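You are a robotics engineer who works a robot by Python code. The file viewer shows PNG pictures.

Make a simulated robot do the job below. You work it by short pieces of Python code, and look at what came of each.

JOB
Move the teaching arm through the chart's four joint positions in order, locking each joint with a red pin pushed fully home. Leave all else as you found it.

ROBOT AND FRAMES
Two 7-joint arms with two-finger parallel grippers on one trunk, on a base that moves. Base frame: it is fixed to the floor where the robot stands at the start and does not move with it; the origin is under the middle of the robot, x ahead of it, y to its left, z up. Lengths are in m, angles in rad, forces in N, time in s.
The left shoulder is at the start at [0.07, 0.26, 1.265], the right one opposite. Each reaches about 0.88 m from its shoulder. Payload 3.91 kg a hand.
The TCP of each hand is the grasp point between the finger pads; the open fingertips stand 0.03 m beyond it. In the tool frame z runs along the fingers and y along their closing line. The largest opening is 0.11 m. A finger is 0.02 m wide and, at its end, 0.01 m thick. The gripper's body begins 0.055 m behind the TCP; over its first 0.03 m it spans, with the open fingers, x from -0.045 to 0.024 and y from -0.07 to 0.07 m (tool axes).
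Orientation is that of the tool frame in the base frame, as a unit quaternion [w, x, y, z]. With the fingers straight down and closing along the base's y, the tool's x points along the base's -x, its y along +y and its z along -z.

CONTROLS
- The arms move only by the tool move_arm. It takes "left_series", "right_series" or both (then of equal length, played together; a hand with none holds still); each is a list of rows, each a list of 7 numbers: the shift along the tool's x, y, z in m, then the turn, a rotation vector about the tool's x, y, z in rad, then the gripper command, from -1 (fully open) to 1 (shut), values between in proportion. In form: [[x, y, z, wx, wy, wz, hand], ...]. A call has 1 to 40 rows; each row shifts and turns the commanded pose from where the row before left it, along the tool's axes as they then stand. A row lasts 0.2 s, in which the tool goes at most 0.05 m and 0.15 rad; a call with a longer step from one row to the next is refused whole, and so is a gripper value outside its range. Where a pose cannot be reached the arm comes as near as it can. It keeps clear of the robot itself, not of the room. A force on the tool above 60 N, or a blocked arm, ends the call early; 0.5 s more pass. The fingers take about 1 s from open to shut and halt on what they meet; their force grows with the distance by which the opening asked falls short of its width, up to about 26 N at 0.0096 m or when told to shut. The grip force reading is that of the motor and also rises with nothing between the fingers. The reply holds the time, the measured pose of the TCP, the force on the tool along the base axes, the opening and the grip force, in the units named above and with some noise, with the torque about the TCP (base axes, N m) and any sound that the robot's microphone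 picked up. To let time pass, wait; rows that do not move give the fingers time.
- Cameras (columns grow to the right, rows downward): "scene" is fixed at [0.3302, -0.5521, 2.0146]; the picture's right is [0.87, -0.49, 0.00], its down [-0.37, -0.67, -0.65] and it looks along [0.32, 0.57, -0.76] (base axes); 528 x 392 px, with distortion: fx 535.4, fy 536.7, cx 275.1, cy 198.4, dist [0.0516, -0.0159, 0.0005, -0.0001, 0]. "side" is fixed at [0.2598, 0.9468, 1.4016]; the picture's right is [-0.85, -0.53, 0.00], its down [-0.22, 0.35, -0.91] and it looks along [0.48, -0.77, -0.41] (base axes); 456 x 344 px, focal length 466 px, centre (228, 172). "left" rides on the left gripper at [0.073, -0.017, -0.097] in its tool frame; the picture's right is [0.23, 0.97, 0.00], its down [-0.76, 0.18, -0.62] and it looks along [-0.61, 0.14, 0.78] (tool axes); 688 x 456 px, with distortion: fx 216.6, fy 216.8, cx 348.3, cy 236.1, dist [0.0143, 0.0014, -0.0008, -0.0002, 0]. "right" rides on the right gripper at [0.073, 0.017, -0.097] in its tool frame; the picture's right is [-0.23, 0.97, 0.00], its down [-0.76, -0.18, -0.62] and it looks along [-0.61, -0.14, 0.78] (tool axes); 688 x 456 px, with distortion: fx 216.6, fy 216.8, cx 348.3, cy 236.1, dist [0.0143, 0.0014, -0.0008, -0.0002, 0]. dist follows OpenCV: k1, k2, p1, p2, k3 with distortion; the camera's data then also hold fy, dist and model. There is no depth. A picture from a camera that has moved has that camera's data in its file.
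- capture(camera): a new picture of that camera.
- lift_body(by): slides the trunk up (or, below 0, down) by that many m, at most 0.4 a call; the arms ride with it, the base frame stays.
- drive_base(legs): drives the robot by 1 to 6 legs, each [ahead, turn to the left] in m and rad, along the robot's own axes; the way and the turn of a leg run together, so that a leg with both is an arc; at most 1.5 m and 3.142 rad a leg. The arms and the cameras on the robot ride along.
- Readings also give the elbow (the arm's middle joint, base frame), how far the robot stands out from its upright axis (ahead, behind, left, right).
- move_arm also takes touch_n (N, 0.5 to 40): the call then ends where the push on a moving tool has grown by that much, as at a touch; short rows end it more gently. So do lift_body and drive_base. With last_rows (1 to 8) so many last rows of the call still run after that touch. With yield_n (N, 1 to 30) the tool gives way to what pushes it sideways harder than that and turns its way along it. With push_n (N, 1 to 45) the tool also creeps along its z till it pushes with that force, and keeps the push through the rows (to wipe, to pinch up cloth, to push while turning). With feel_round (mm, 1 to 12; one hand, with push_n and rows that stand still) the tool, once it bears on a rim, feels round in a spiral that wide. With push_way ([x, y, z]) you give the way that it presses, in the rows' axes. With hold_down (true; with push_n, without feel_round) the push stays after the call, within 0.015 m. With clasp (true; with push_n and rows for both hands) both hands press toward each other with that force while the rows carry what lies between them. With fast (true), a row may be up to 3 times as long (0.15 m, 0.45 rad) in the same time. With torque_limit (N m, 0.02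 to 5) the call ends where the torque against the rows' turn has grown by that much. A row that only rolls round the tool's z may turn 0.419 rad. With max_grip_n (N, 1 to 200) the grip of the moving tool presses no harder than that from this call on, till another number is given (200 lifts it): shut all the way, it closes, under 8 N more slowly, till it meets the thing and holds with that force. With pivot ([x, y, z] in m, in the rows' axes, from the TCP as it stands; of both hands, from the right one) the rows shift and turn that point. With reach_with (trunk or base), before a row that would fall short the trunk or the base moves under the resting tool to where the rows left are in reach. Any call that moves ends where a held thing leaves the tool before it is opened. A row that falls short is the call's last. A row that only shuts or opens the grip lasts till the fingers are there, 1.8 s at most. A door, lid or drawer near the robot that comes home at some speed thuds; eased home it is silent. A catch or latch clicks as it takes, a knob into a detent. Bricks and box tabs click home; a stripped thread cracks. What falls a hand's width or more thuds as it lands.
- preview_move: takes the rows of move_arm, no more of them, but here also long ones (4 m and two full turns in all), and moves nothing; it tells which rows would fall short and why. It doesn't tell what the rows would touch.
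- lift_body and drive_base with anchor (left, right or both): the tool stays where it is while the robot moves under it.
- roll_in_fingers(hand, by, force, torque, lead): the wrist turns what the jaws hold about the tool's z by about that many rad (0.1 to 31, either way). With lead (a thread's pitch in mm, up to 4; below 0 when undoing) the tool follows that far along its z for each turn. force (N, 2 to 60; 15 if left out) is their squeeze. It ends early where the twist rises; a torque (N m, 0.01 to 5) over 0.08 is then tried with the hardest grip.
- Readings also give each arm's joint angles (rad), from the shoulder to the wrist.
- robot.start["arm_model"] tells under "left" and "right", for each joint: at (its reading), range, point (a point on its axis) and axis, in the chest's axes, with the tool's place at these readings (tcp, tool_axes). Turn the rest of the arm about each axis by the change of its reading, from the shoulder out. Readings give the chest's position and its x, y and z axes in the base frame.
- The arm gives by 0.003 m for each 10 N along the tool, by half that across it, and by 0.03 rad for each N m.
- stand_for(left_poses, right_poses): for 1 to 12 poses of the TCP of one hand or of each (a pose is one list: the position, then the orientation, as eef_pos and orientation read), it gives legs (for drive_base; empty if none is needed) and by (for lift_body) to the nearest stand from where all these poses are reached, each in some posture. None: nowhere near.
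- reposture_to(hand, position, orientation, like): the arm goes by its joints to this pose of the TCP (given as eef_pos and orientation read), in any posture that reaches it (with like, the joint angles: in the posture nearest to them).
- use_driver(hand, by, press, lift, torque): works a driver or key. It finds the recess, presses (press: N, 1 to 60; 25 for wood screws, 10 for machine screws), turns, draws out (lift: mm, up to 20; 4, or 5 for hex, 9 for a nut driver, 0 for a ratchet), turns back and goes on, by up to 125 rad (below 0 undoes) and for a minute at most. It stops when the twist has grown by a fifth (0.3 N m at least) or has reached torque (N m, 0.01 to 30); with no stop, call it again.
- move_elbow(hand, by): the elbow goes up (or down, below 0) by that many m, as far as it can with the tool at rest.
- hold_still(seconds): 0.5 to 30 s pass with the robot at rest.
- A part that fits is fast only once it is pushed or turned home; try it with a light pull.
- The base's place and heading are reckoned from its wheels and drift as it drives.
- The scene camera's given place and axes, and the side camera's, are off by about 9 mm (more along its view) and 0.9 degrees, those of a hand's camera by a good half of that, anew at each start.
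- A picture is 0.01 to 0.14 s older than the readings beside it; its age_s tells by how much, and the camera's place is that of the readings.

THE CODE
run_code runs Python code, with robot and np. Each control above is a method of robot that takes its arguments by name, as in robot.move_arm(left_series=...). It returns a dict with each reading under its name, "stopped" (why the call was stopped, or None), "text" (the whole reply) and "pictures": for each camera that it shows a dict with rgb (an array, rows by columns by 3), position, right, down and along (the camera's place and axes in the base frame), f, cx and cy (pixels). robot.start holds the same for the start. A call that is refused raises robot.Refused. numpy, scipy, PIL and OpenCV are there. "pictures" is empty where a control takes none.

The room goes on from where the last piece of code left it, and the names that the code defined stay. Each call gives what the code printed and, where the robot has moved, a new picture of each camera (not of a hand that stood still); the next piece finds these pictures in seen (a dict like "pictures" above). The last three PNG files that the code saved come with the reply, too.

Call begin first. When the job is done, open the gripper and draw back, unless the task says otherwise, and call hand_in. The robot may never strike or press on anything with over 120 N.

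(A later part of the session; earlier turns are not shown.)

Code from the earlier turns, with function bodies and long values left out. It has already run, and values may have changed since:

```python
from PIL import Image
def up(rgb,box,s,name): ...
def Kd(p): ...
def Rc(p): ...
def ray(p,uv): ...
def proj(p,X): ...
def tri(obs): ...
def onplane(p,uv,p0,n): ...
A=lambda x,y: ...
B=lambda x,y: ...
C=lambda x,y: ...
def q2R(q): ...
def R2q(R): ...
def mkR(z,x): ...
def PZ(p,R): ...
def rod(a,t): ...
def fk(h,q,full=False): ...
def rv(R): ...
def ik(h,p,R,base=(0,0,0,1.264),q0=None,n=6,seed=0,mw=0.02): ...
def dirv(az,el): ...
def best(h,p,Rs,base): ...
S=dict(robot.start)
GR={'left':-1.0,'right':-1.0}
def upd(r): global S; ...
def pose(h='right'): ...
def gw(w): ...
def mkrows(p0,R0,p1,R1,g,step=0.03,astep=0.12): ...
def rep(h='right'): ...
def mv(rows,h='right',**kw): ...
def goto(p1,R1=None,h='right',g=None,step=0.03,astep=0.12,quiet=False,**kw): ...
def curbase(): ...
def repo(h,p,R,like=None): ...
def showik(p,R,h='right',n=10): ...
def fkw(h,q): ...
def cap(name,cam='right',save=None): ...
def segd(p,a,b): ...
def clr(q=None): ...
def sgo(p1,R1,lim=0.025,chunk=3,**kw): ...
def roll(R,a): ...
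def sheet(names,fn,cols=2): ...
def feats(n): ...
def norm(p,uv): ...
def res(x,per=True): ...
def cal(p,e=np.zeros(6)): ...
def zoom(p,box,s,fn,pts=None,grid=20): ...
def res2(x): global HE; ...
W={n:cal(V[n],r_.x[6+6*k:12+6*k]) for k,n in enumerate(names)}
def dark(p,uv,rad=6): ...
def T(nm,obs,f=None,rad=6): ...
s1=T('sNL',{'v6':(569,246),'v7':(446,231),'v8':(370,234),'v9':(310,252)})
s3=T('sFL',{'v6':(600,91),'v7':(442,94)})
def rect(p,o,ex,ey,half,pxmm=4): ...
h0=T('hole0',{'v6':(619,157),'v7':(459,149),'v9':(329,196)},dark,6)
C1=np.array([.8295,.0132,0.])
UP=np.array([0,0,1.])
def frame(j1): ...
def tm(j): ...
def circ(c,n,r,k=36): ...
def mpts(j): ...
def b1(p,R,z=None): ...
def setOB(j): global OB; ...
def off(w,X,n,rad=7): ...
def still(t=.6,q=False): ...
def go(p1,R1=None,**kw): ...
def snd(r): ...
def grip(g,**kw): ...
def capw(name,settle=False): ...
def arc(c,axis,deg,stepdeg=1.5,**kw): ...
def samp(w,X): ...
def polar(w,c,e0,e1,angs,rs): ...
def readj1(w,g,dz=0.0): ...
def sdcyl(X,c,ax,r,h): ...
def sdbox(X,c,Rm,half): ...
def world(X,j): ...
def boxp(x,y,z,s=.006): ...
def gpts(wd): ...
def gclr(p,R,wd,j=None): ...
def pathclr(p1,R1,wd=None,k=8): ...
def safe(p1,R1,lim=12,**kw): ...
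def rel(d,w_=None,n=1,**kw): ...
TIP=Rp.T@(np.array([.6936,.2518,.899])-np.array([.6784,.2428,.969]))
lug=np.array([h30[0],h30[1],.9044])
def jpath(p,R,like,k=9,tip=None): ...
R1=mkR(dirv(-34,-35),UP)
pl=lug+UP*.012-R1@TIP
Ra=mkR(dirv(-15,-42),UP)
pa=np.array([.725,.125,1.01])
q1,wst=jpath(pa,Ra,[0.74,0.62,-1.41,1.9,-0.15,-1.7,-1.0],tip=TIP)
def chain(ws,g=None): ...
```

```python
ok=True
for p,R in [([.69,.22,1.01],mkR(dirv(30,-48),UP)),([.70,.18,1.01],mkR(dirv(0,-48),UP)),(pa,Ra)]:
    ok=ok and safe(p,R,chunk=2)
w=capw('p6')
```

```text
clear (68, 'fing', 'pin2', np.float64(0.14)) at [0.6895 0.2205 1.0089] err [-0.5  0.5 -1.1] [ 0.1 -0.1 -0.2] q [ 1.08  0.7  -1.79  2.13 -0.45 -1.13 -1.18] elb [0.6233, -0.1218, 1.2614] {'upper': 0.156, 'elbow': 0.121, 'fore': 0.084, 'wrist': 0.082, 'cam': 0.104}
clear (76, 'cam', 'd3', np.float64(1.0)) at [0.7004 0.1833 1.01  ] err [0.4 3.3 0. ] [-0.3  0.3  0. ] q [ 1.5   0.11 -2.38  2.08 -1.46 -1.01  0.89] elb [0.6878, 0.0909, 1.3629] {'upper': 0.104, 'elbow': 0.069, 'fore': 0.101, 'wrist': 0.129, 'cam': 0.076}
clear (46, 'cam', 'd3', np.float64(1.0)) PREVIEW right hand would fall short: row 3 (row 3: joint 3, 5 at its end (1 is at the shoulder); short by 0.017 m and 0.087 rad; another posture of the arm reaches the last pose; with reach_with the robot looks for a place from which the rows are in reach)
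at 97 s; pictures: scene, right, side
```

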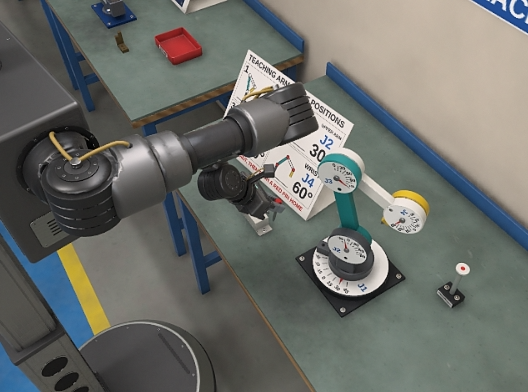

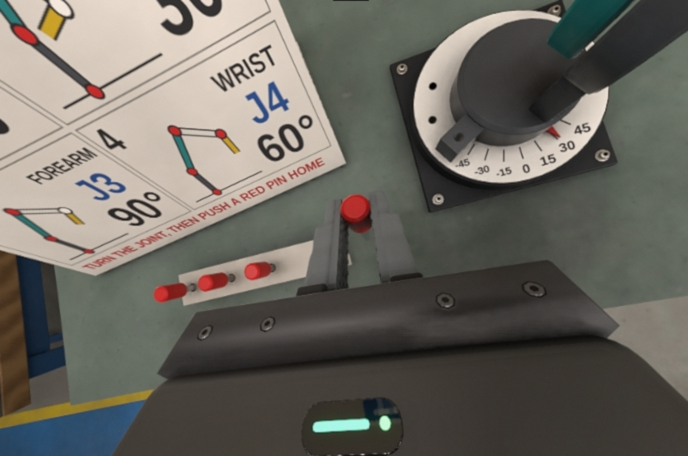

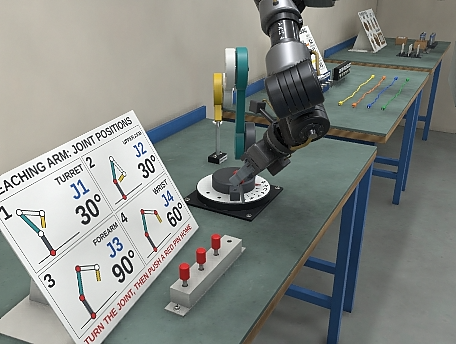

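```python
for i in range(5):
    r=upd(robot.move_elbow(hand='right',by=-.04));print(S['right_elbow'],np.round(S['right_joint angles'],2),clr(),r['stopped'],pose()[0])
    if min(clr().values())<.035 or S['right_elbow'][2]<1.2: break
```

```text
[0.6869, 0.0935, 1.3621] [ 1.5   0.12 -2.38  2.07 -1.46 -1.02  0.89] {'upper': 0.103, 'elbow': 0.068, 'fore': 0.1, 'wrist': 0.127, 'cam': 0.074} None [0.7    0.1817 1.0107]
[0.6869, 0.0935, 1.3621] [ 1.5   0.12 -2.38  2.07 -1.46 -1.01  0.89] {'upper': 0.103, 'elbow': 0.068, 'fore': 0.1, 'wrist': 0.127, 'cam': 0.074} None [0.7    0.1816 1.0107]
[0.6869, 0.0935, 1.3621] [ 1.5   0.12 -2.38  2.07 -1.46 -1.01  0.89] {'upper': 0.103, 'elbow': 0.068, 'fore': 0.1, 'wrist': 0.127, 'cam': 0.074} None [0.7    0.1817 1.0107]
[0.6869, 0.0935, 1.3621] [ 1.5   0.12 -2.38  2.07 -1.46 -1.01  0.89] {'upper': 0.103, 'elbow': 0.068, 'fore': 0.1, 'wrist': 0.127, 'cam': 0.074} None [0.7    0.1817 1.0107]
[0.6869, 0.0935, 1.3621] [ 1.5   0.12 -2.38  2.07 -1.46 -1.01  0.89] {'upper': 0.103, 'elbow': 0.068, 'fore': 0.1, 'wrist': 0.127, 'cam': 0.074} None [0.7    0.1817 1.0107]
at 100 s; pictures: scene, side
```

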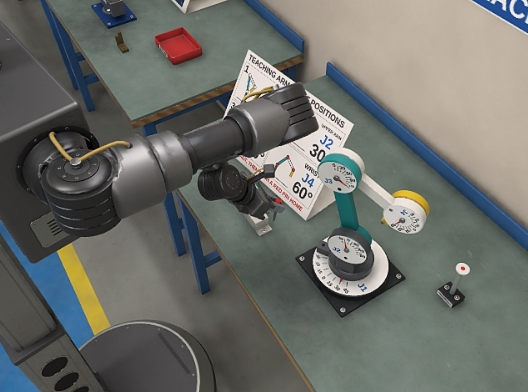

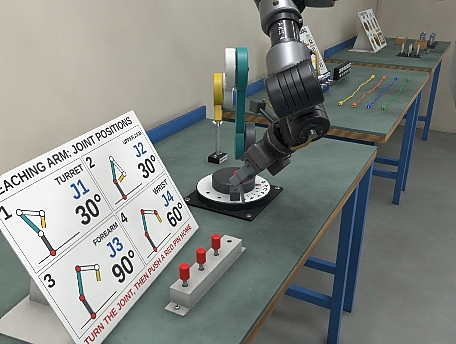

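```python
r=upd(robot.drive_base(legs=[[-0.09,0]]));still();print(S['robot x, y, heading'],curbase())
for az in(-15,-25,-34):
    R1=mkR(dirv(az,-35),UP);pl=lug+UP*.012-R1@TIP;print(az);showik(pl,R1,n=6)
p,R=pose()
q1,wst=jpath(np.array([.66,.12,1.02]),mkR(dirv(0,-42),UP),[0.7,0.8,-1.4,1.9,-0.2,-1.4,-1.3],tip=TIP)
```

```text
t=102.2 right p=[0.611  0.1633 1.0101] z=[ 0.664 -0.004 -0.748] x=[0.748 0.001 0.664] F=[0.2, 1.1, -0.4] T=[0.02, 0.03, 0.0] w=0.0167 gf=25.9 stop=None
[0.108, 0.2607, 0.2] (0.1052, 0.2593, np.float64(0.20635803731770283), 1.4122)
-15
   0.69 [1.06, 0.66, -1.7, 1.63, -0.44, -1.32, -0.79] elbow [0.54, -0.13, 1.25]
   0.67 [0.83, 0.68, -1.5, 1.64, 0.21, -1.34, -1.53] elbow [0.5, -0.14, 1.2]
   0.21 [0.23, -0.15, -0.04, 1.6, 0.75, -0.75, 2.79] elbow [0.33, 0.1, 1.06]
-25
   0.54 [0.92, 0.57, -1.4, 1.54, -0.72, -1.47, -0.65] elbow [0.53, -0.1, 1.21]
   0.52 [0.87, 0.6, -1.4, 1.57, -0.39, -1.48, -0.96] elbow [0.52, -0.11, 1.2]
   0.52 [0.81, 0.59, -1.46, 1.57, 0.35, -1.48, -1.6] elbow [0.5, -0.11, 1.19]
   0.21 [0.31, -0.19, -0.1, 1.49, 0.99, -0.65, 2.79] elbow [0.35, 0.12, 1.07]
-34
   0.41 [0.82, 0.5, -1.21, 1.47, -0.62, -1.6, -0.79] elbow [0.51, -0.08, 1.18]
   0.4 [0.81, 0.52, -1.42, 1.5, 0.3, -1.6, -1.5] elbow [0.51, -0.09, 1.18]
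   0.15 [0.38, -0.26, -0.06, 1.37, 1.12, -0.54, 2.8] elbow [0.37, 0.15, 1.08]
   0.08 [1.35, 0.21, -2.18, 1.3, -1.39, -0.91, 0.63] elbow [0.59, 0.04, 1.31]
q1 [ 0.71  0.77 -1.27  2.07 -0.46 -1.44 -1.21] 0.44
   [0.613 0.163 1.01 ] [ 0.67 -0.   -0.75] {'fing': ('rack', 119), 'body': ('table', 171), 'cam': ('d3', 132)} tip 88 links 0.124
   [0.579 0.194 0.986] [ 0.59  0.1  -0.8 ] {'fing': ('table', 104), 'body': ('table', 148), 'cam': ('d3', 167)} tip 64 links 0.106
   [0.559 0.221 0.976] [ 0.54  0.19 -0.82] {'fing': ('table', 93), 'body': ('table', 135), 'cam': ('d3', 192)} tip 55 links 0.1
   [0.554 0.24  0.977] [ 0.53  0.26 -0.81] {'fing': ('table', 93), 'body': ('table', 131), 'cam': ('table', 199)} tip 56 links 0.108
   [0.562 0.247 0.983] [ 0.56  0.29 -0.78] {'fing': ('table', 99), 'body': ('table', 133), 'cam': ('d3', 198)} tip 63 links 0.127
   [0.581 0.238 0.992] [ 0.6   0.28 -0.75] {'fing': ('pin2', 103), 'body': ('table', 138), 'cam': ('d3', 180)} tip 71 links 0.155
   [0.607 0.214 1.001] [ 0.66  0.22 -0.72] {'fing': ('pin2', 103), 'body': ('table', 147), 'cam': ('d3', 151)} tip 80 links 0.174
   [0.635 0.174 1.01 ] [ 0.71  0.13 -0.69] {'fing': ('rack', 109), 'body': ('table', 158), 'cam': ('d3', 118)} tip 82 links 0.163
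   [0.66 0.12 1.02] [ 0.74 -0.   -0.67] {'fing': ('d2', 103), 'body': ('d2', 141), 'cam': ('d3', 90)} tip 98 links 0.147
at 102 s; pictures: scene, right, left, side
```

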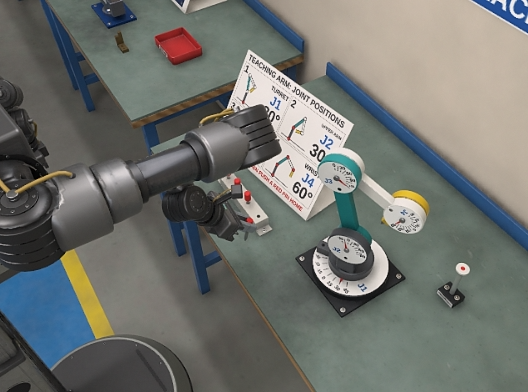

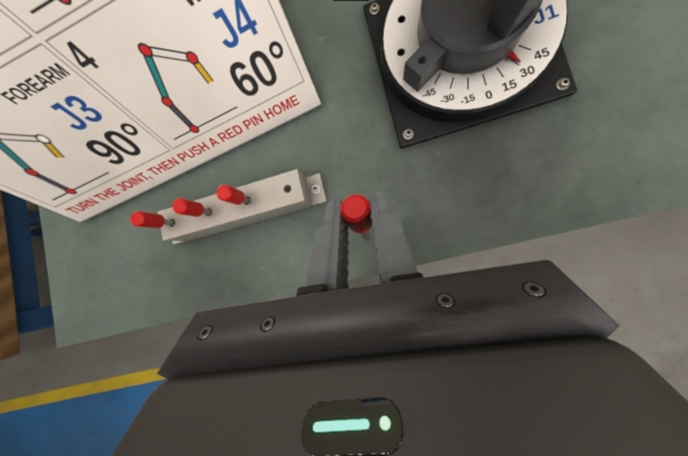

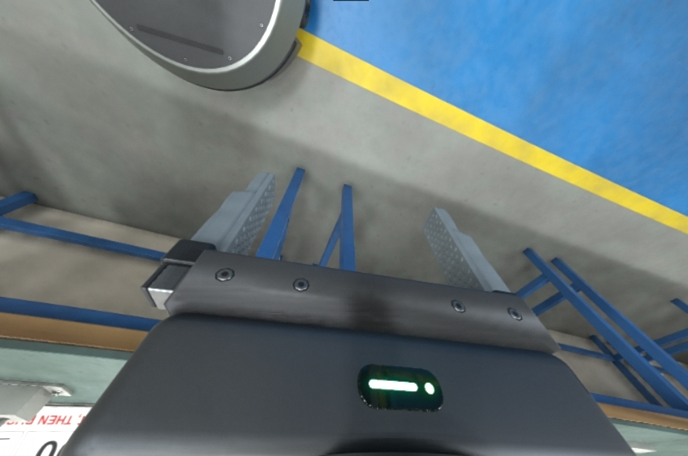

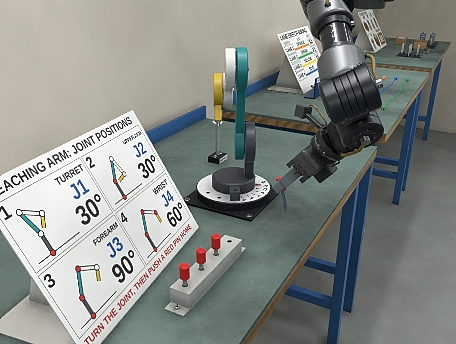

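```python
p,R=pose();go(p+UP*.02)
repo('right',np.array([.66,.12,1.03]),mkR(dirv(0,-42),UP),q1);still()
R1=mkR(dirv(-25,-35),UP);pl=lug+UP*.014-R1@TIP;pa=pl-dirv(-25,0)*.04+UP*.01
print(robot.preview_move(right_series=chain([(pa,R1),(pl,R1),(pl-UP*.055,R1)]))['text'])
w=capw('p7');print(off(w,h0,UP)*1000,off(w,lug,UP)*1000)
zoom(w,(230,60,480,260),4,'a.png',proj(w,np.array([h0,lug,s1,s3])))
```

```text
go: p=[0.6131 0.1635 1.0302] err=[2.1 0.2 0.1] deg=[0. 0. 0.] F=[-0.9, -0.1, -0.3] T=[-0.01, -0.02, -0.03] w=0.0167 q=[ 1.56  0.08 -2.41  2.13 -1.45 -0.97  0.95] stop=None []
Traceback (most recent call last):
  File "code45", line 3, in <module>
    repo('right',np.array([.66,.12,1.03]),mkR(dirv(0,-42),UP),q1);still()
    ~~~~^^^^^^^^^^^^^^^^^^^^^^^^^^^^^^^^^^^^^^^^^^^^^^^^^^^^^^^^^
  File "code7", line 4, in repo
    r=upd(robot.reposture_to(hand=h,position=[float(a) for a in p],orientation=R2q(R),**kw));rep(h);print('   q',np.round(S[h+'_joint angles'],2),'elbow',S[h+'_elbow'],'chest',S['chest position']);return r
          ~~~~~~~~~~~~~~~~~~^^^^^^^^^^^^^^^^^^^^^^^^^^^^^^^^^^^^^^^^^^^^^^^^^^^^^^^^^^^^^^^
Refused: it found no way there; nothing moved
at 103 s; pictures: scene, right, side
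```

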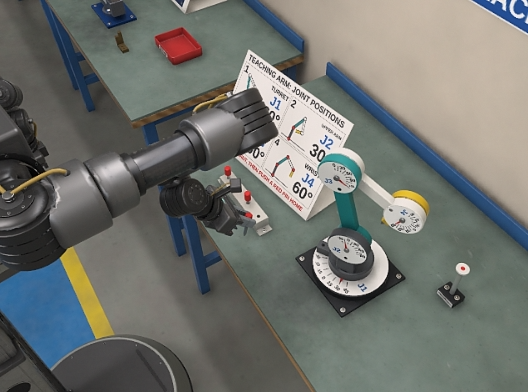

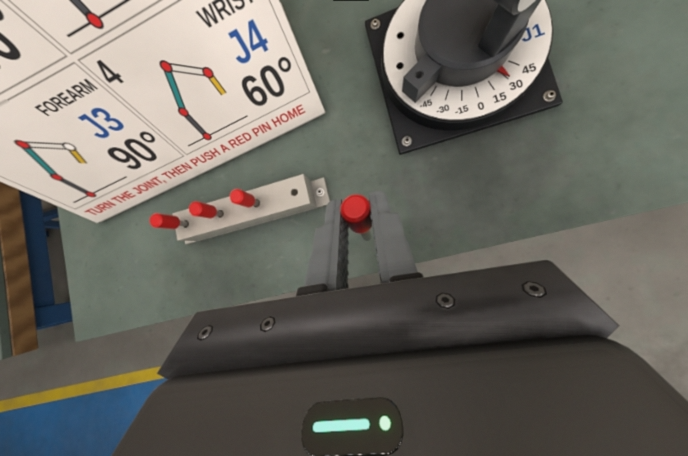

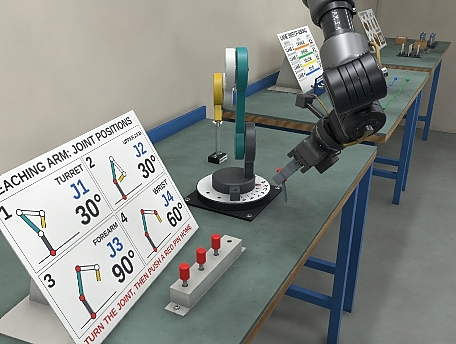

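```python
for az in(-18,-25):
    R1=mkR(dirv(az,-35),UP);pl=lug+UP*.014-R1@TIP;pa=pl-dirv(az,0)*.04+UP*.01
    print(az,robot.preview_move(right_series=chain([(pa,R1),(pl,R1),(pl-UP*.055,R1)]))['text'])
    print(az,robot.preview_move(right_series=chain([([.68,.08,1.03],mkR(dirv(20,-38),UP)),(pa,R1),(pl,R1),(pl-UP*.055,R1)]))['text'])
w=capw('p7');print(off(w,h0,UP)*1000)
```

```text
-18 every row is in reach
-18 every row is in reach
-25 every row is in reach
-25 every row is in reach
[0.3459 0.1696 0.    ]
at 103 s; pictures: scene, side
```

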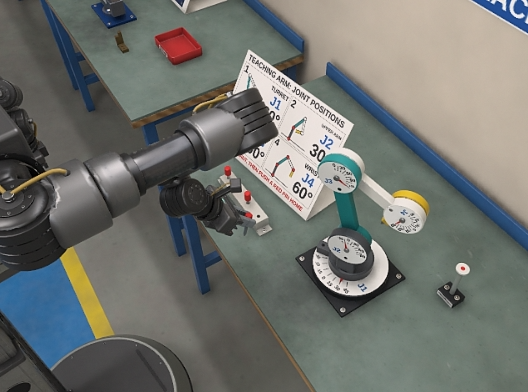

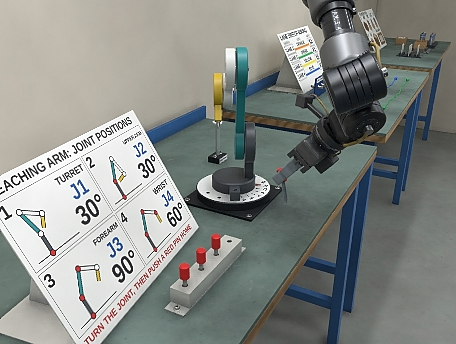

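```python
ok=safe([.68,.08,1.03],mkR(dirv(20,-38),UP),chunk=2) and safe(pa,R1,chunk=2)
w=capw('p8');print(off(w,h0,UP)*1000)
zoom(w,(280,120,480,280),5,'a.png',proj(w,np.array([h0,lug,s1,s3])))
```

```text
clear (66, 'fing', 'd2', np.float64(1.0)) at [0.6785 0.0789 1.0295] err [-1.5 -1.1 -0.5] [ 0.1  0.2 -0.2] q [ 1.5   0.83 -2.53  2.08  0.44 -0.97 -1.45] elb [0.5424, -0.1899, 1.363] {'upper': 0.291, 'elbow': 0.256, 'fore': 0.182, 'wrist': 0.122, 'cam': 0.063}
clear (40, 'fing', 'd2', np.float64(1.0)) at [0.737  0.1006 0.9996] err [ 1.3 -1.1  1.2] [-0.3 -0.4  0.1] q [ 0.84  0.61 -1.44  1.7  -0.16 -1.61 -1.13] elb [0.5053, -0.1166, 1.1983] {'upper': 0.236, 'elbow': 0.201, 'fore': 0.123, 'wrist': 0.104, 'cam': 0.046}
[ 1.223  -0.8469  0.    ]
at 111 s; pictures: scene, right, side, a.png
```

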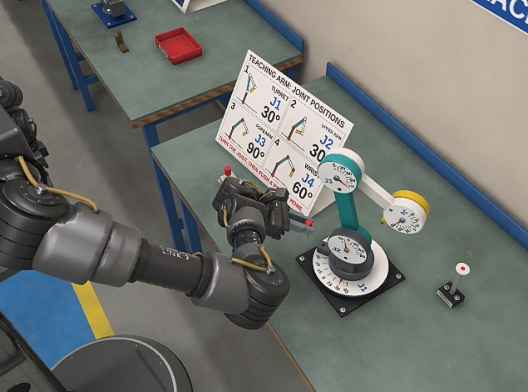

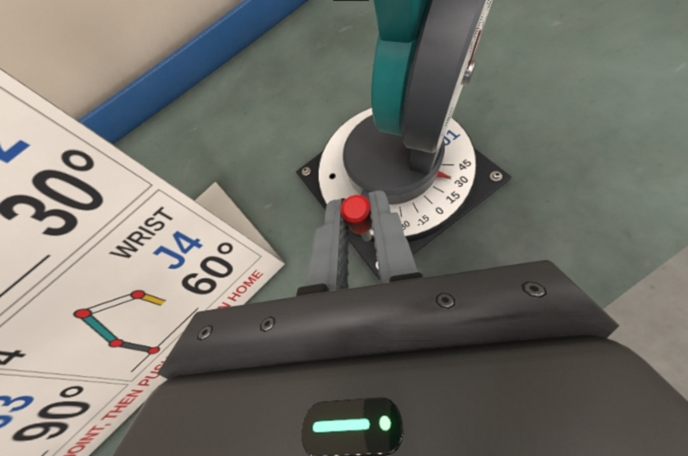

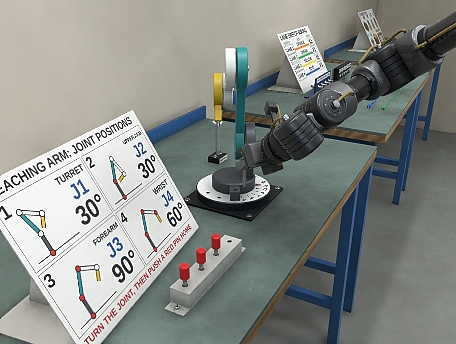

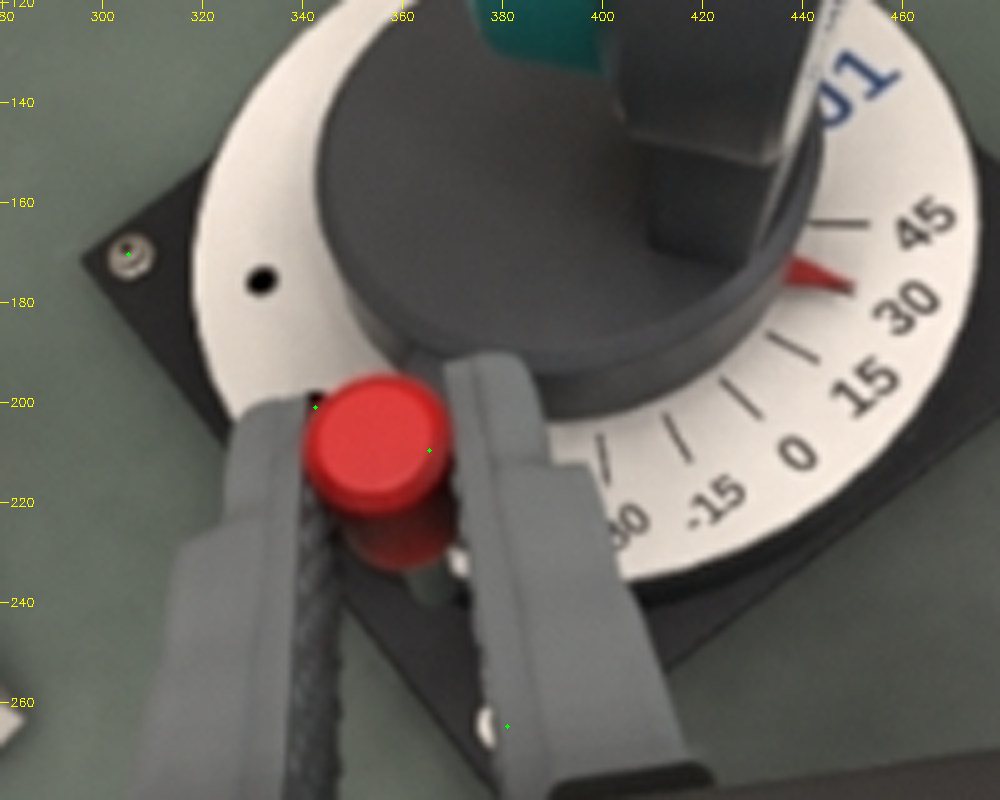

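```python
hm30=C1+UP*.8788+dirv(63.7,0)*.076
go(pl,R1,step=.01,touch_n=4)
w=capw('p9');print(off(w,h0,UP)*1000,off(w,hm30,UP)*1000,proj(w,lug))
def enh(w,g=.6):
    q=dict(w);q['rgb']=(255*(w['rgb']/255.)**g).astype(np.uint8);return q
zoom(enh(w),(320,190,410,270),11,'a.png',np.vstack([proj(w,np.array([h0,lug,hm30])),[(370.5,242.7)]]),grid=10)
zoom(cap('s2','side'),(200,130,270,210),10,'b.png')
```

```text
go: p=[0.7722 0.0865 0.9885] err=[0.2 1.7 0.1] deg=[-0.1 -0.   0.1] F=[0.1, 0.9, -0.3] T=[0.0, 0.01, -0.02] w=0.0167 q=[ 0.85  0.6  -1.42  1.58 -0.17 -1.49 -1.15] stop=None []
[-1.2704 -5.4422  0.    ] [ 0.1935 -0.6036  0.    ] [[370.6795 240.4843]]
at 114 s; pictures: scene, right, side, a.png, b.png
```

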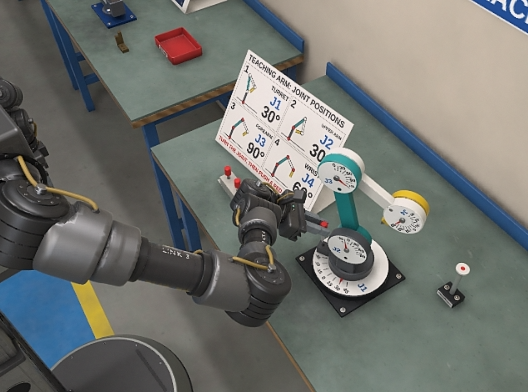

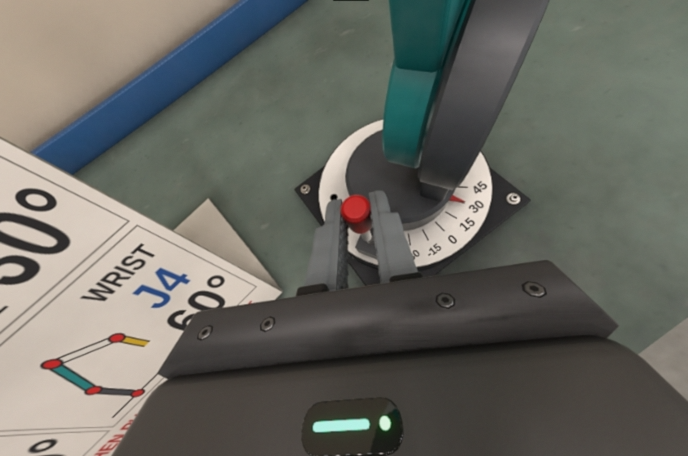

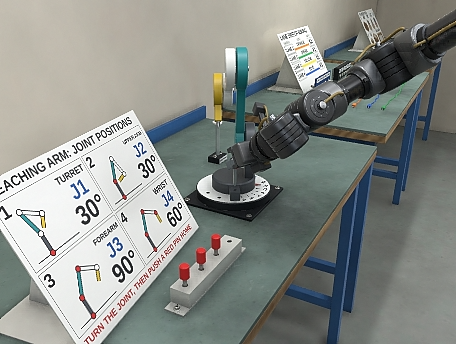

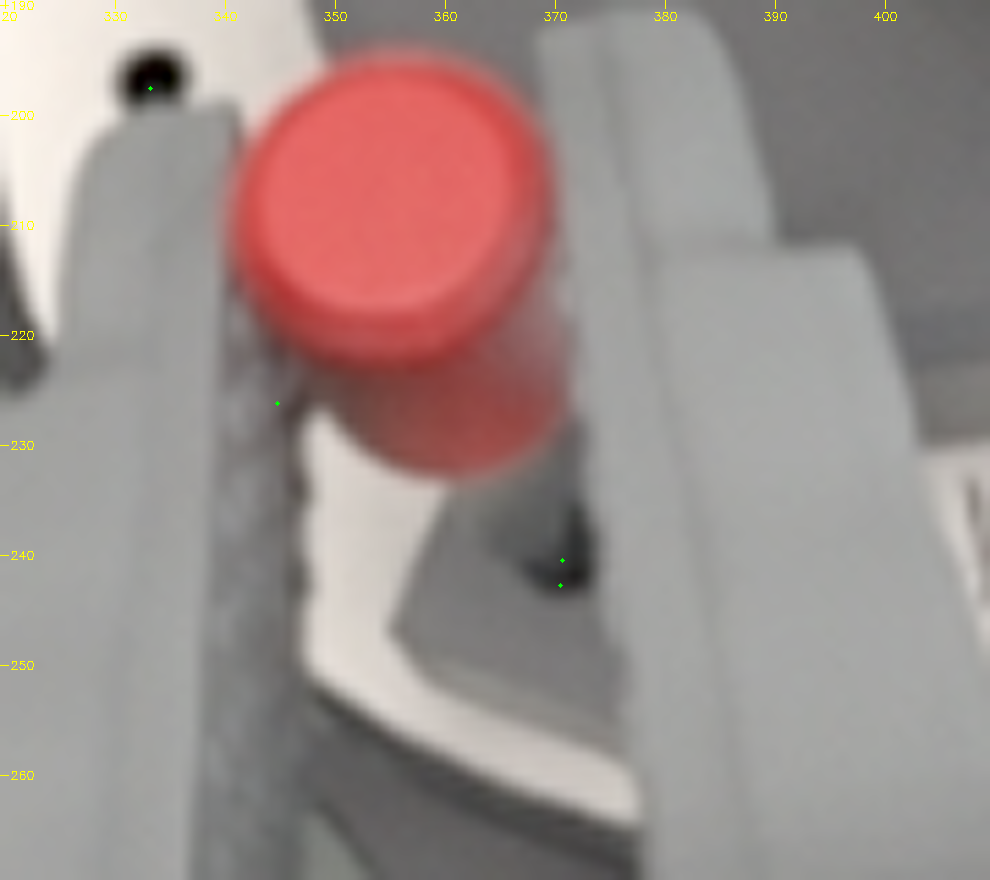

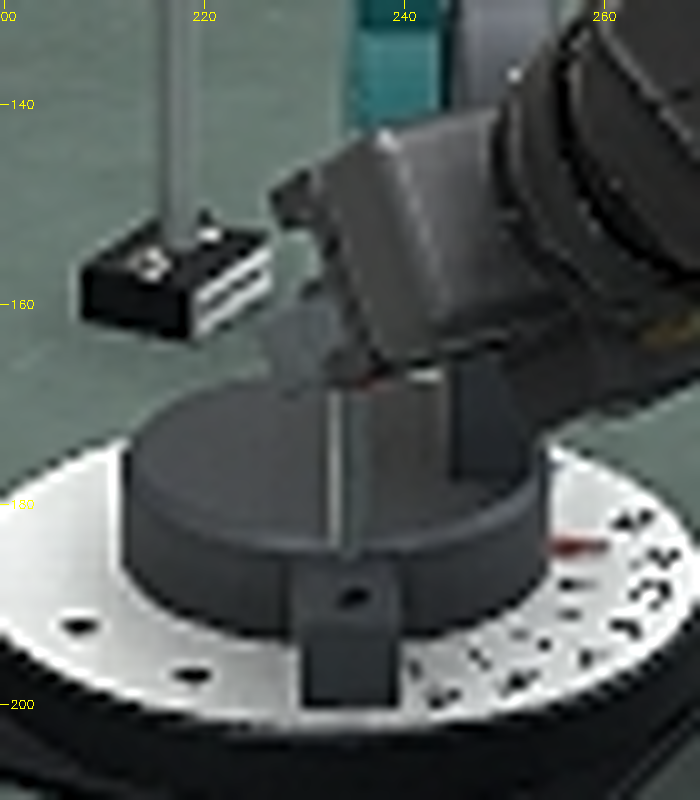

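```python
d=onplane(w,(370.0,239.3),lug,UP)-onplane(w,(370.5,242.7),lug,UP);print(d*1000)
rel(d-UP*.009,n=3,touch_n=3)
w=capw('p10')
a=zoom(enh(w),(345,220,390,260),14,None,grid=5);b=zoom(W['p5_1'],(345,220,390,260),14,None,grid=5);Image.fromarray(np.hstack([a,b])).save('a.png')
print(proj(w,lug),off(w,hm30,UP)*1000)
```

```text
[ 3.0544 -1.4821  0.    ]
rel: p=[0.7737 0.0851 0.9806] F0=[0.6, -0.2, -0.3] F=[0.3, -0.9, -0.2] T=[0.02, -0.03, -0.02] w=0.0167 stop=None []
[[370.1988 243.1625]] [ 0.7873 -1.6772  0.    ]
at 115 s; pictures: scene, right, side, a.png
```

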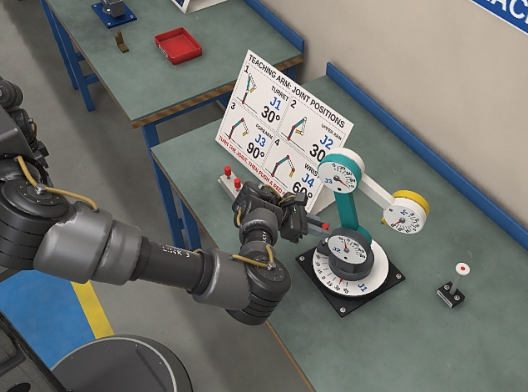

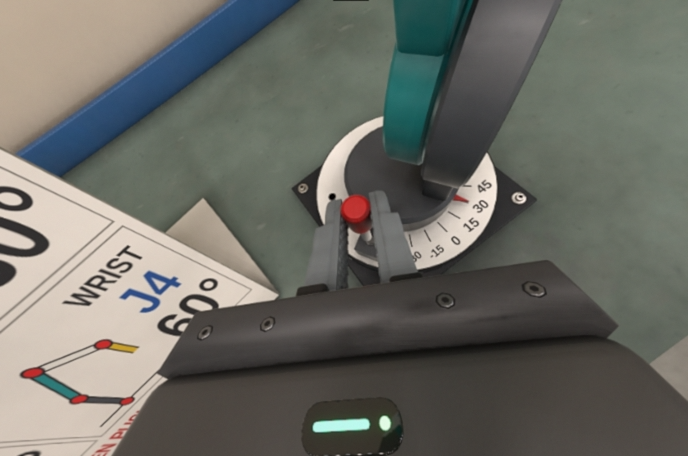

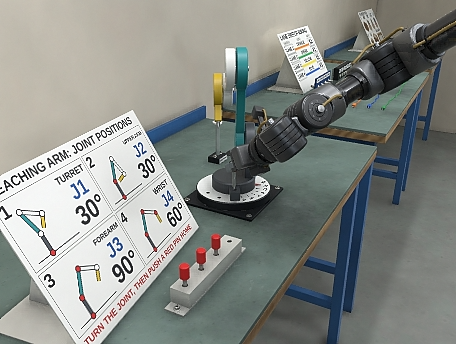

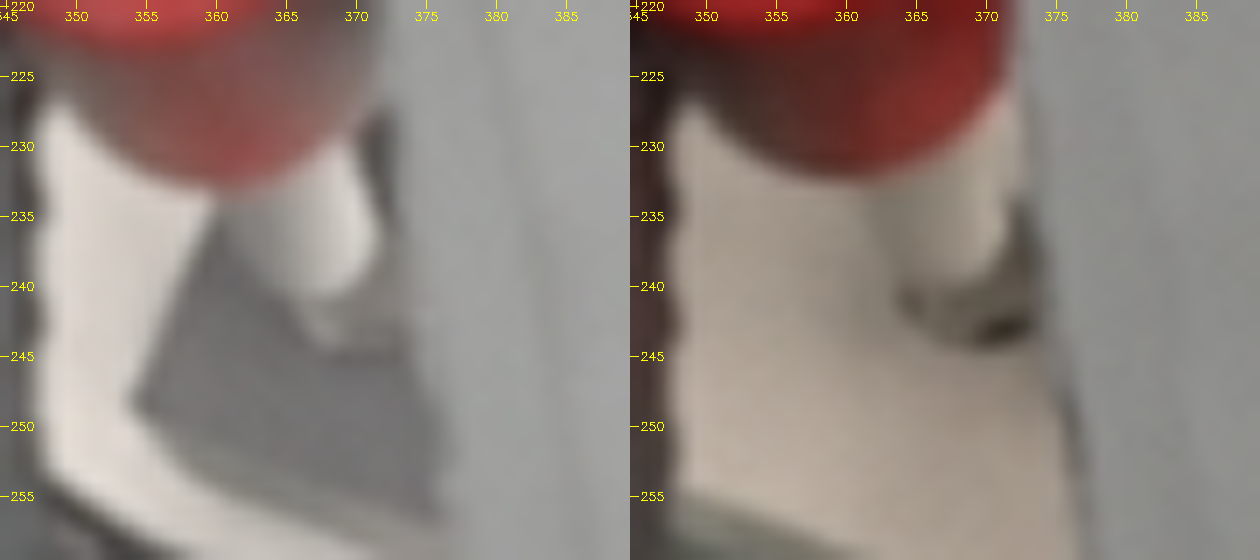

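```python
p,R=pose()
rel(R[:,1]*.0007)
for i in range(4):
    r=rel(-UP*.006,n=4,touch_n=5)
    if r['stopped']: break
w=capw('p11');zoom(cap('s2','side'),(200,130,270,210),10,'b.png')
```

```text
rel: p=[0.7737 0.085  0.9805] F0=[-0.8, -0.9, 0.4] F=[0.5, 0.1, 0.0] T=[-0.01, -0.01, -0.01] w=0.0167 stop=None []
rel: p=[0.7739 0.0828 0.9739] F0=[0.4, 0.6, -0.7] F=[-0.2, -0.5, 0.7] T=[0.0, 0.01, 0.03] w=0.0167 stop=None []
rel: p=[0.7728 0.0837 0.968 ] F0=[-1.6, -1.5, 1.9] F=[-3.0, -0.2, 0.8] T=[-0.03, 0.18, -0.05] w=0.0167 stop=None []
rel: p=[0.7736 0.0823 0.962 ] F0=[-2.6, -1.2, 1.2] F=[-3.0, -1.4, 1.1] T=[-0.08, 0.14, -0.03] w=0.0167 stop=None []
rel: p=[0.774  0.0823 0.9568] F0=[-3.2, -1.6, -0.8] F=[-4.0, -0.8, 0.4] T=[-0.06, 0.18, -0.06] w=0.0167 stop=None []
at 123 s; pictures: scene, right, side, b.png
```

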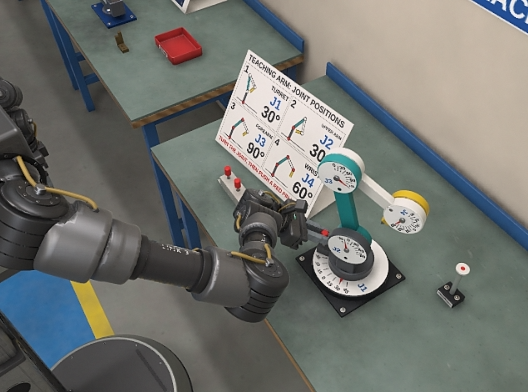

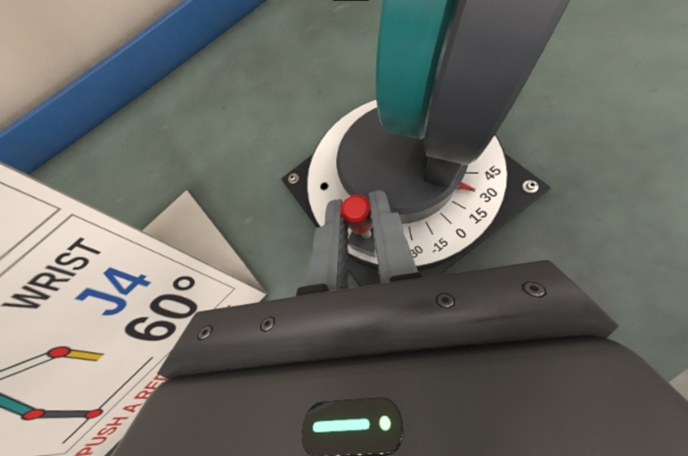

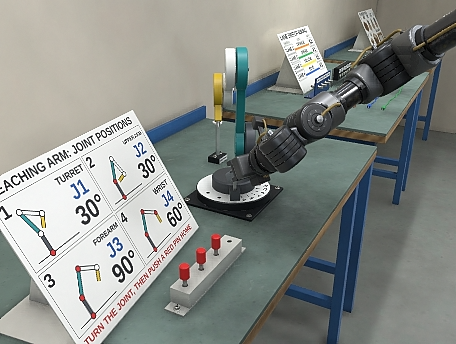

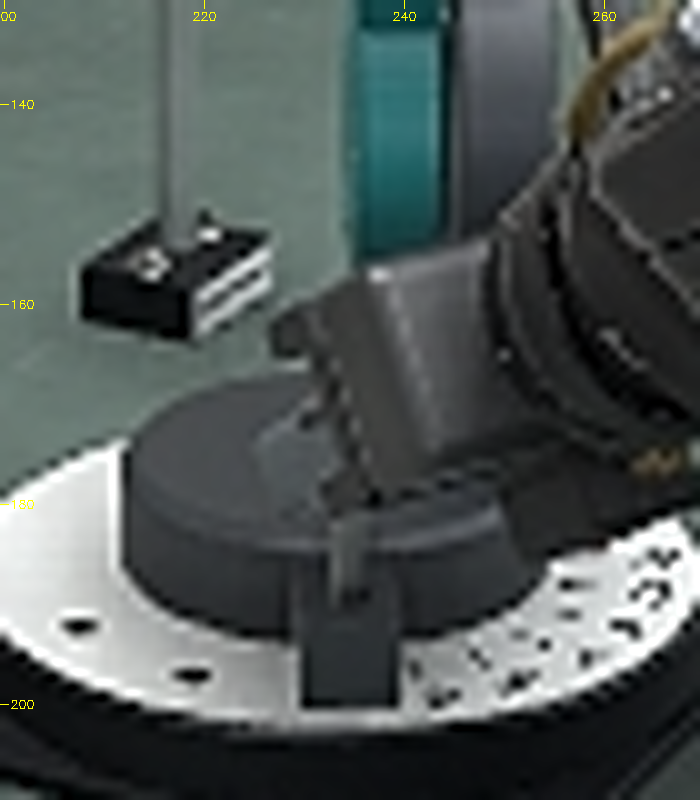

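```python
rel([-.001,-.0003,0])
for i in range(4):
    r=rel(-UP*.0055,n=4,touch_n=8)
    if r['stopped']: break
w=capw('p12');zoom(cap('s2','side'),(200,130,270,210),10,'b.png')
```

```text
rel: p=[0.7738 0.0823 0.9566] F0=[-2.3, -0.9, 0.4] F=[-2.0, -0.9, 0.3] T=[-0.06, 0.08, -0.03] w=0.0167 stop=None []
rel: p=[0.7744 0.0826 0.9513] F0=[-0.8, -0.8, -0.4] F=[0.1, -0.8, 0.1] T=[-0.03, -0.04, 0.0] w=0.0167 stop=None []
rel: p=[0.7727 0.083  0.9452] F0=[-1.7, 0.0, -0.1] F=[-1.1, 0.0, -0.4] T=[0.01, 0.04, -0.03] w=0.0167 stop=None []
rel: p=[0.7731 0.0832 0.9394] F0=[-2.2, 0.1, 0.5] F=[-2.4, 1.1, -0.6] T=[0.03, 0.1, -0.04] w=0.0167 stop=None []
rel: p=[0.7737 0.0829 0.9345] F0=[-2.6, 1.4, 1.1] F=[-2.2, 0.0, 0.5] T=[0.0, 0.07, 0.02] w=0.0167 stop=None []
at 131 s; pictures: scene, right, side, b.png
```

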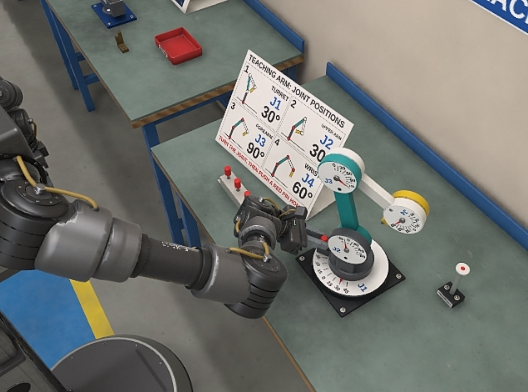

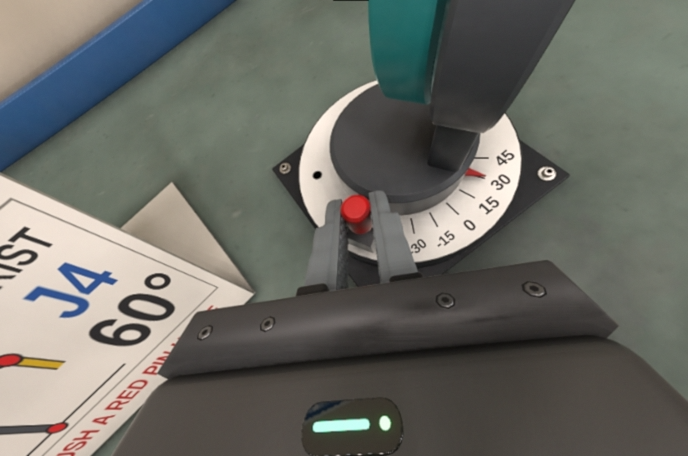

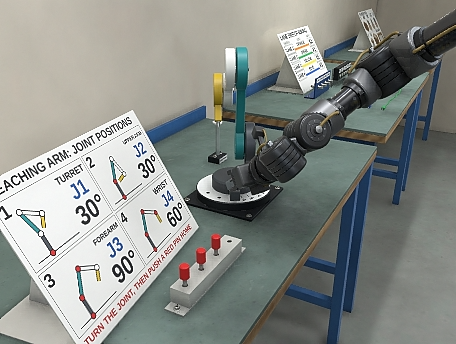

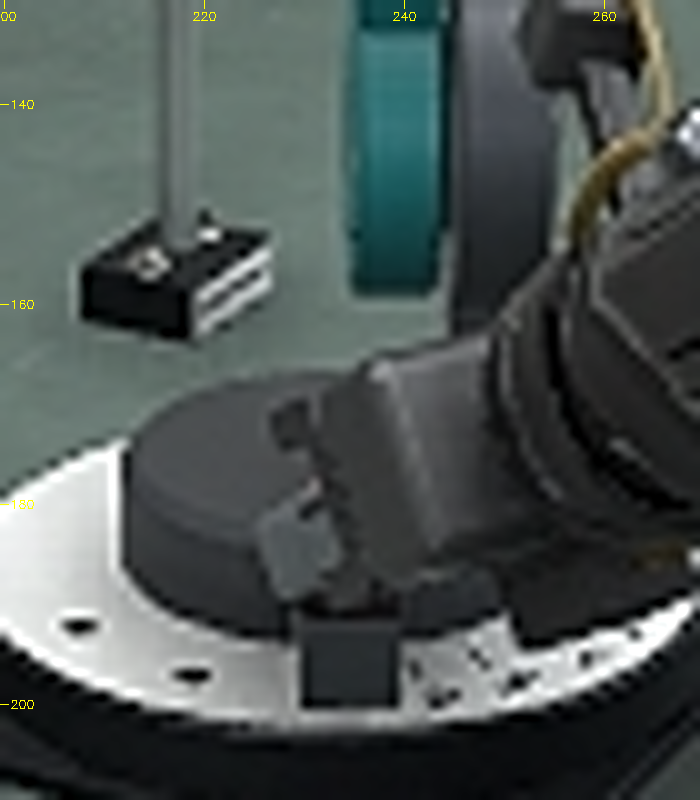

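```python
grip(gw(.028))
w=capw('p13')
rel(UP*.033,n=6,touch_n=5)
grip(1)
p,R=pose();rel(-dirv(-25,0)*.001)
r=rel(-UP*.02,n=14,touch_n=10)
zoom(cap('s2','side'),(200,130,270,210),10,'b.png')
```

```text
t=131.8 right p=[0.7746 0.0816 0.934 ] z=[ 0.741 -0.344 -0.577] x=[ 0.523 -0.244  0.817] F=[0.1, -0.7, 0.6] T=[-0.02, 0.01, 0.0] w=0.0275 gf=0.0 stop=None
[]
rel: p=[0.7729 0.0818 0.967 ] F0=[-0.5, -0.3, -0.5] F=[-0.7, -0.3, -0.6] T=[-0.01, 0.0, 0.01] w=0.0275 stop=None []
t=135.1 right p=[0.773  0.082  0.9668] z=[ 0.741 -0.344 -0.577] x=[ 0.523 -0.244  0.817] F=[0.1, -0.6, -0.2] T=[-0.01, 0.02, -0.02] w=0.0001 gf=20.6 stop=None
[]
rel: p=[0.7725 0.0829 0.967 ] F0=[0.0, 0.4, -0.2] F=[0.3, 0.1, 0.5] T=[0.01, 0.03, 0.0] w=0.0001 stop=None []
rel: p=[0.7725 0.084  0.9581] F0=[-0.6, -0.1, 2.5] F=[-0.1, 0.1, 3.0] T=[-0.01, -0.04, 0.0] w=0.0001 stop=stopped in row 11 (right hand): the force on the tool changed by as much as was asked; the commanded pose now lies on the row's line, as far along as the tool got []
at 139 s; pictures: scene, right, side, b.png
```

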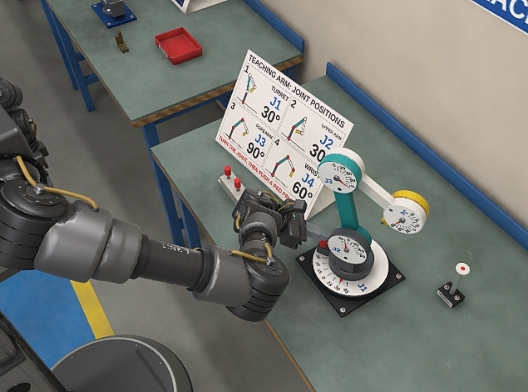

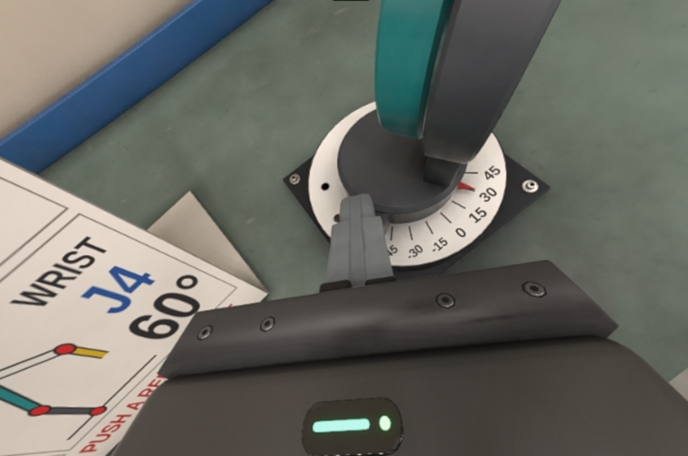

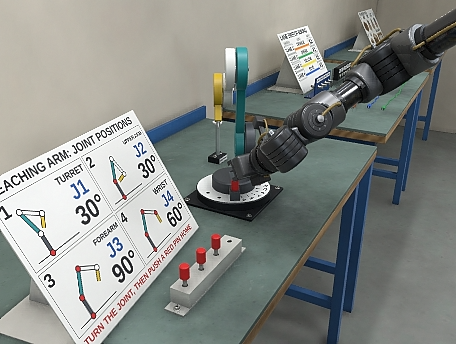

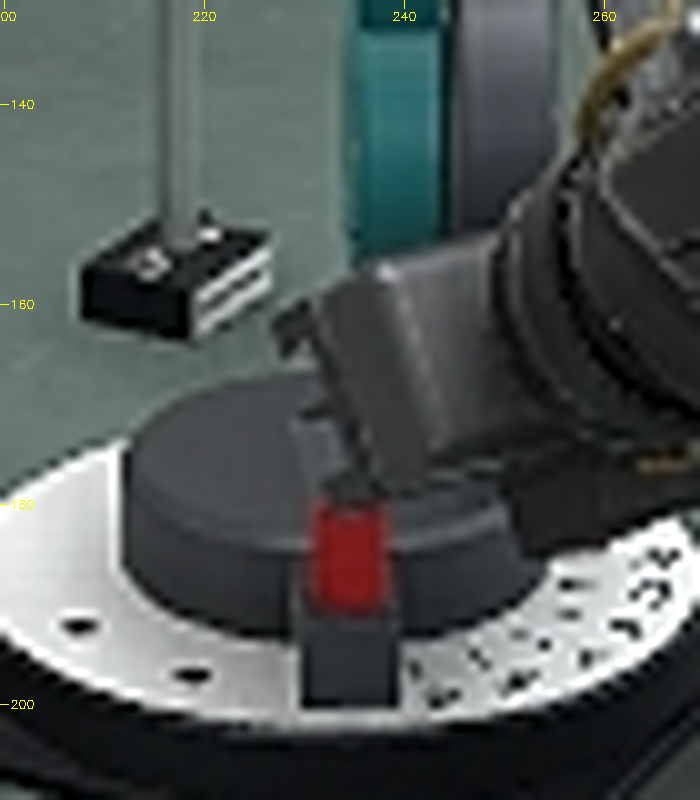

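```python
for i in range(3):
    r=rel(-UP*.002,n=2)
    if S['right_force'][2]>17: break
rel(UP*.015,n=3)
p,R=pose();go(p-dirv(-25,0)*.05,step=.015)
w=capw('p14');zoom(enh(w),(310,150,410,230),10,'a.png',np.vstack([proj(w,circ(lug,UP,.009,12))]))
zoom(cap('s2','side'),(215,165,255,205),20,'b.png')
```

```text
rel: p=[0.7727 0.0842 0.9579] F0=[-0.6, 0.5, 6.5] F=[-0.4, -0.2, 7.1] T=[-0.1, -0.06, -0.01] w=0.0001 stop=None []
rel: p=[0.7725 0.0836 0.9573] F0=[0.3, -1.3, 9.1] F=[0.8, -0.4, 8.3] T=[-0.06, -0.11, 0.03] w=0.0001 stop=None []
rel: p=[0.7721 0.0835 0.9571] F0=[0.0, -1.0, 12.5] F=[-0.4, -0.3, 11.9] T=[-0.1, -0.23, -0.01] w=0.0001 stop=None []
rel: p=[0.7731 0.0835 0.9667] F0=[-0.3, 0.6, -0.1] F=[0.5, -0.3, 0.3] T=[0.0, 0.0, 0.0] w=0.0001 stop=None []
go: p=[0.7269 0.106  0.9656] err=[-0.9  1.4 -1.1] deg=[0. 0. 0.] F=[0.5, 0.1, 0.4] T=[-0.01, -0.01, 0.0] w=0.0001 q=[ 0.85  0.58 -1.55  1.64 -0.13 -1.57 -1.05] stop=None []
at 146 s; pictures: scene, right, side, a.png, b.png
```

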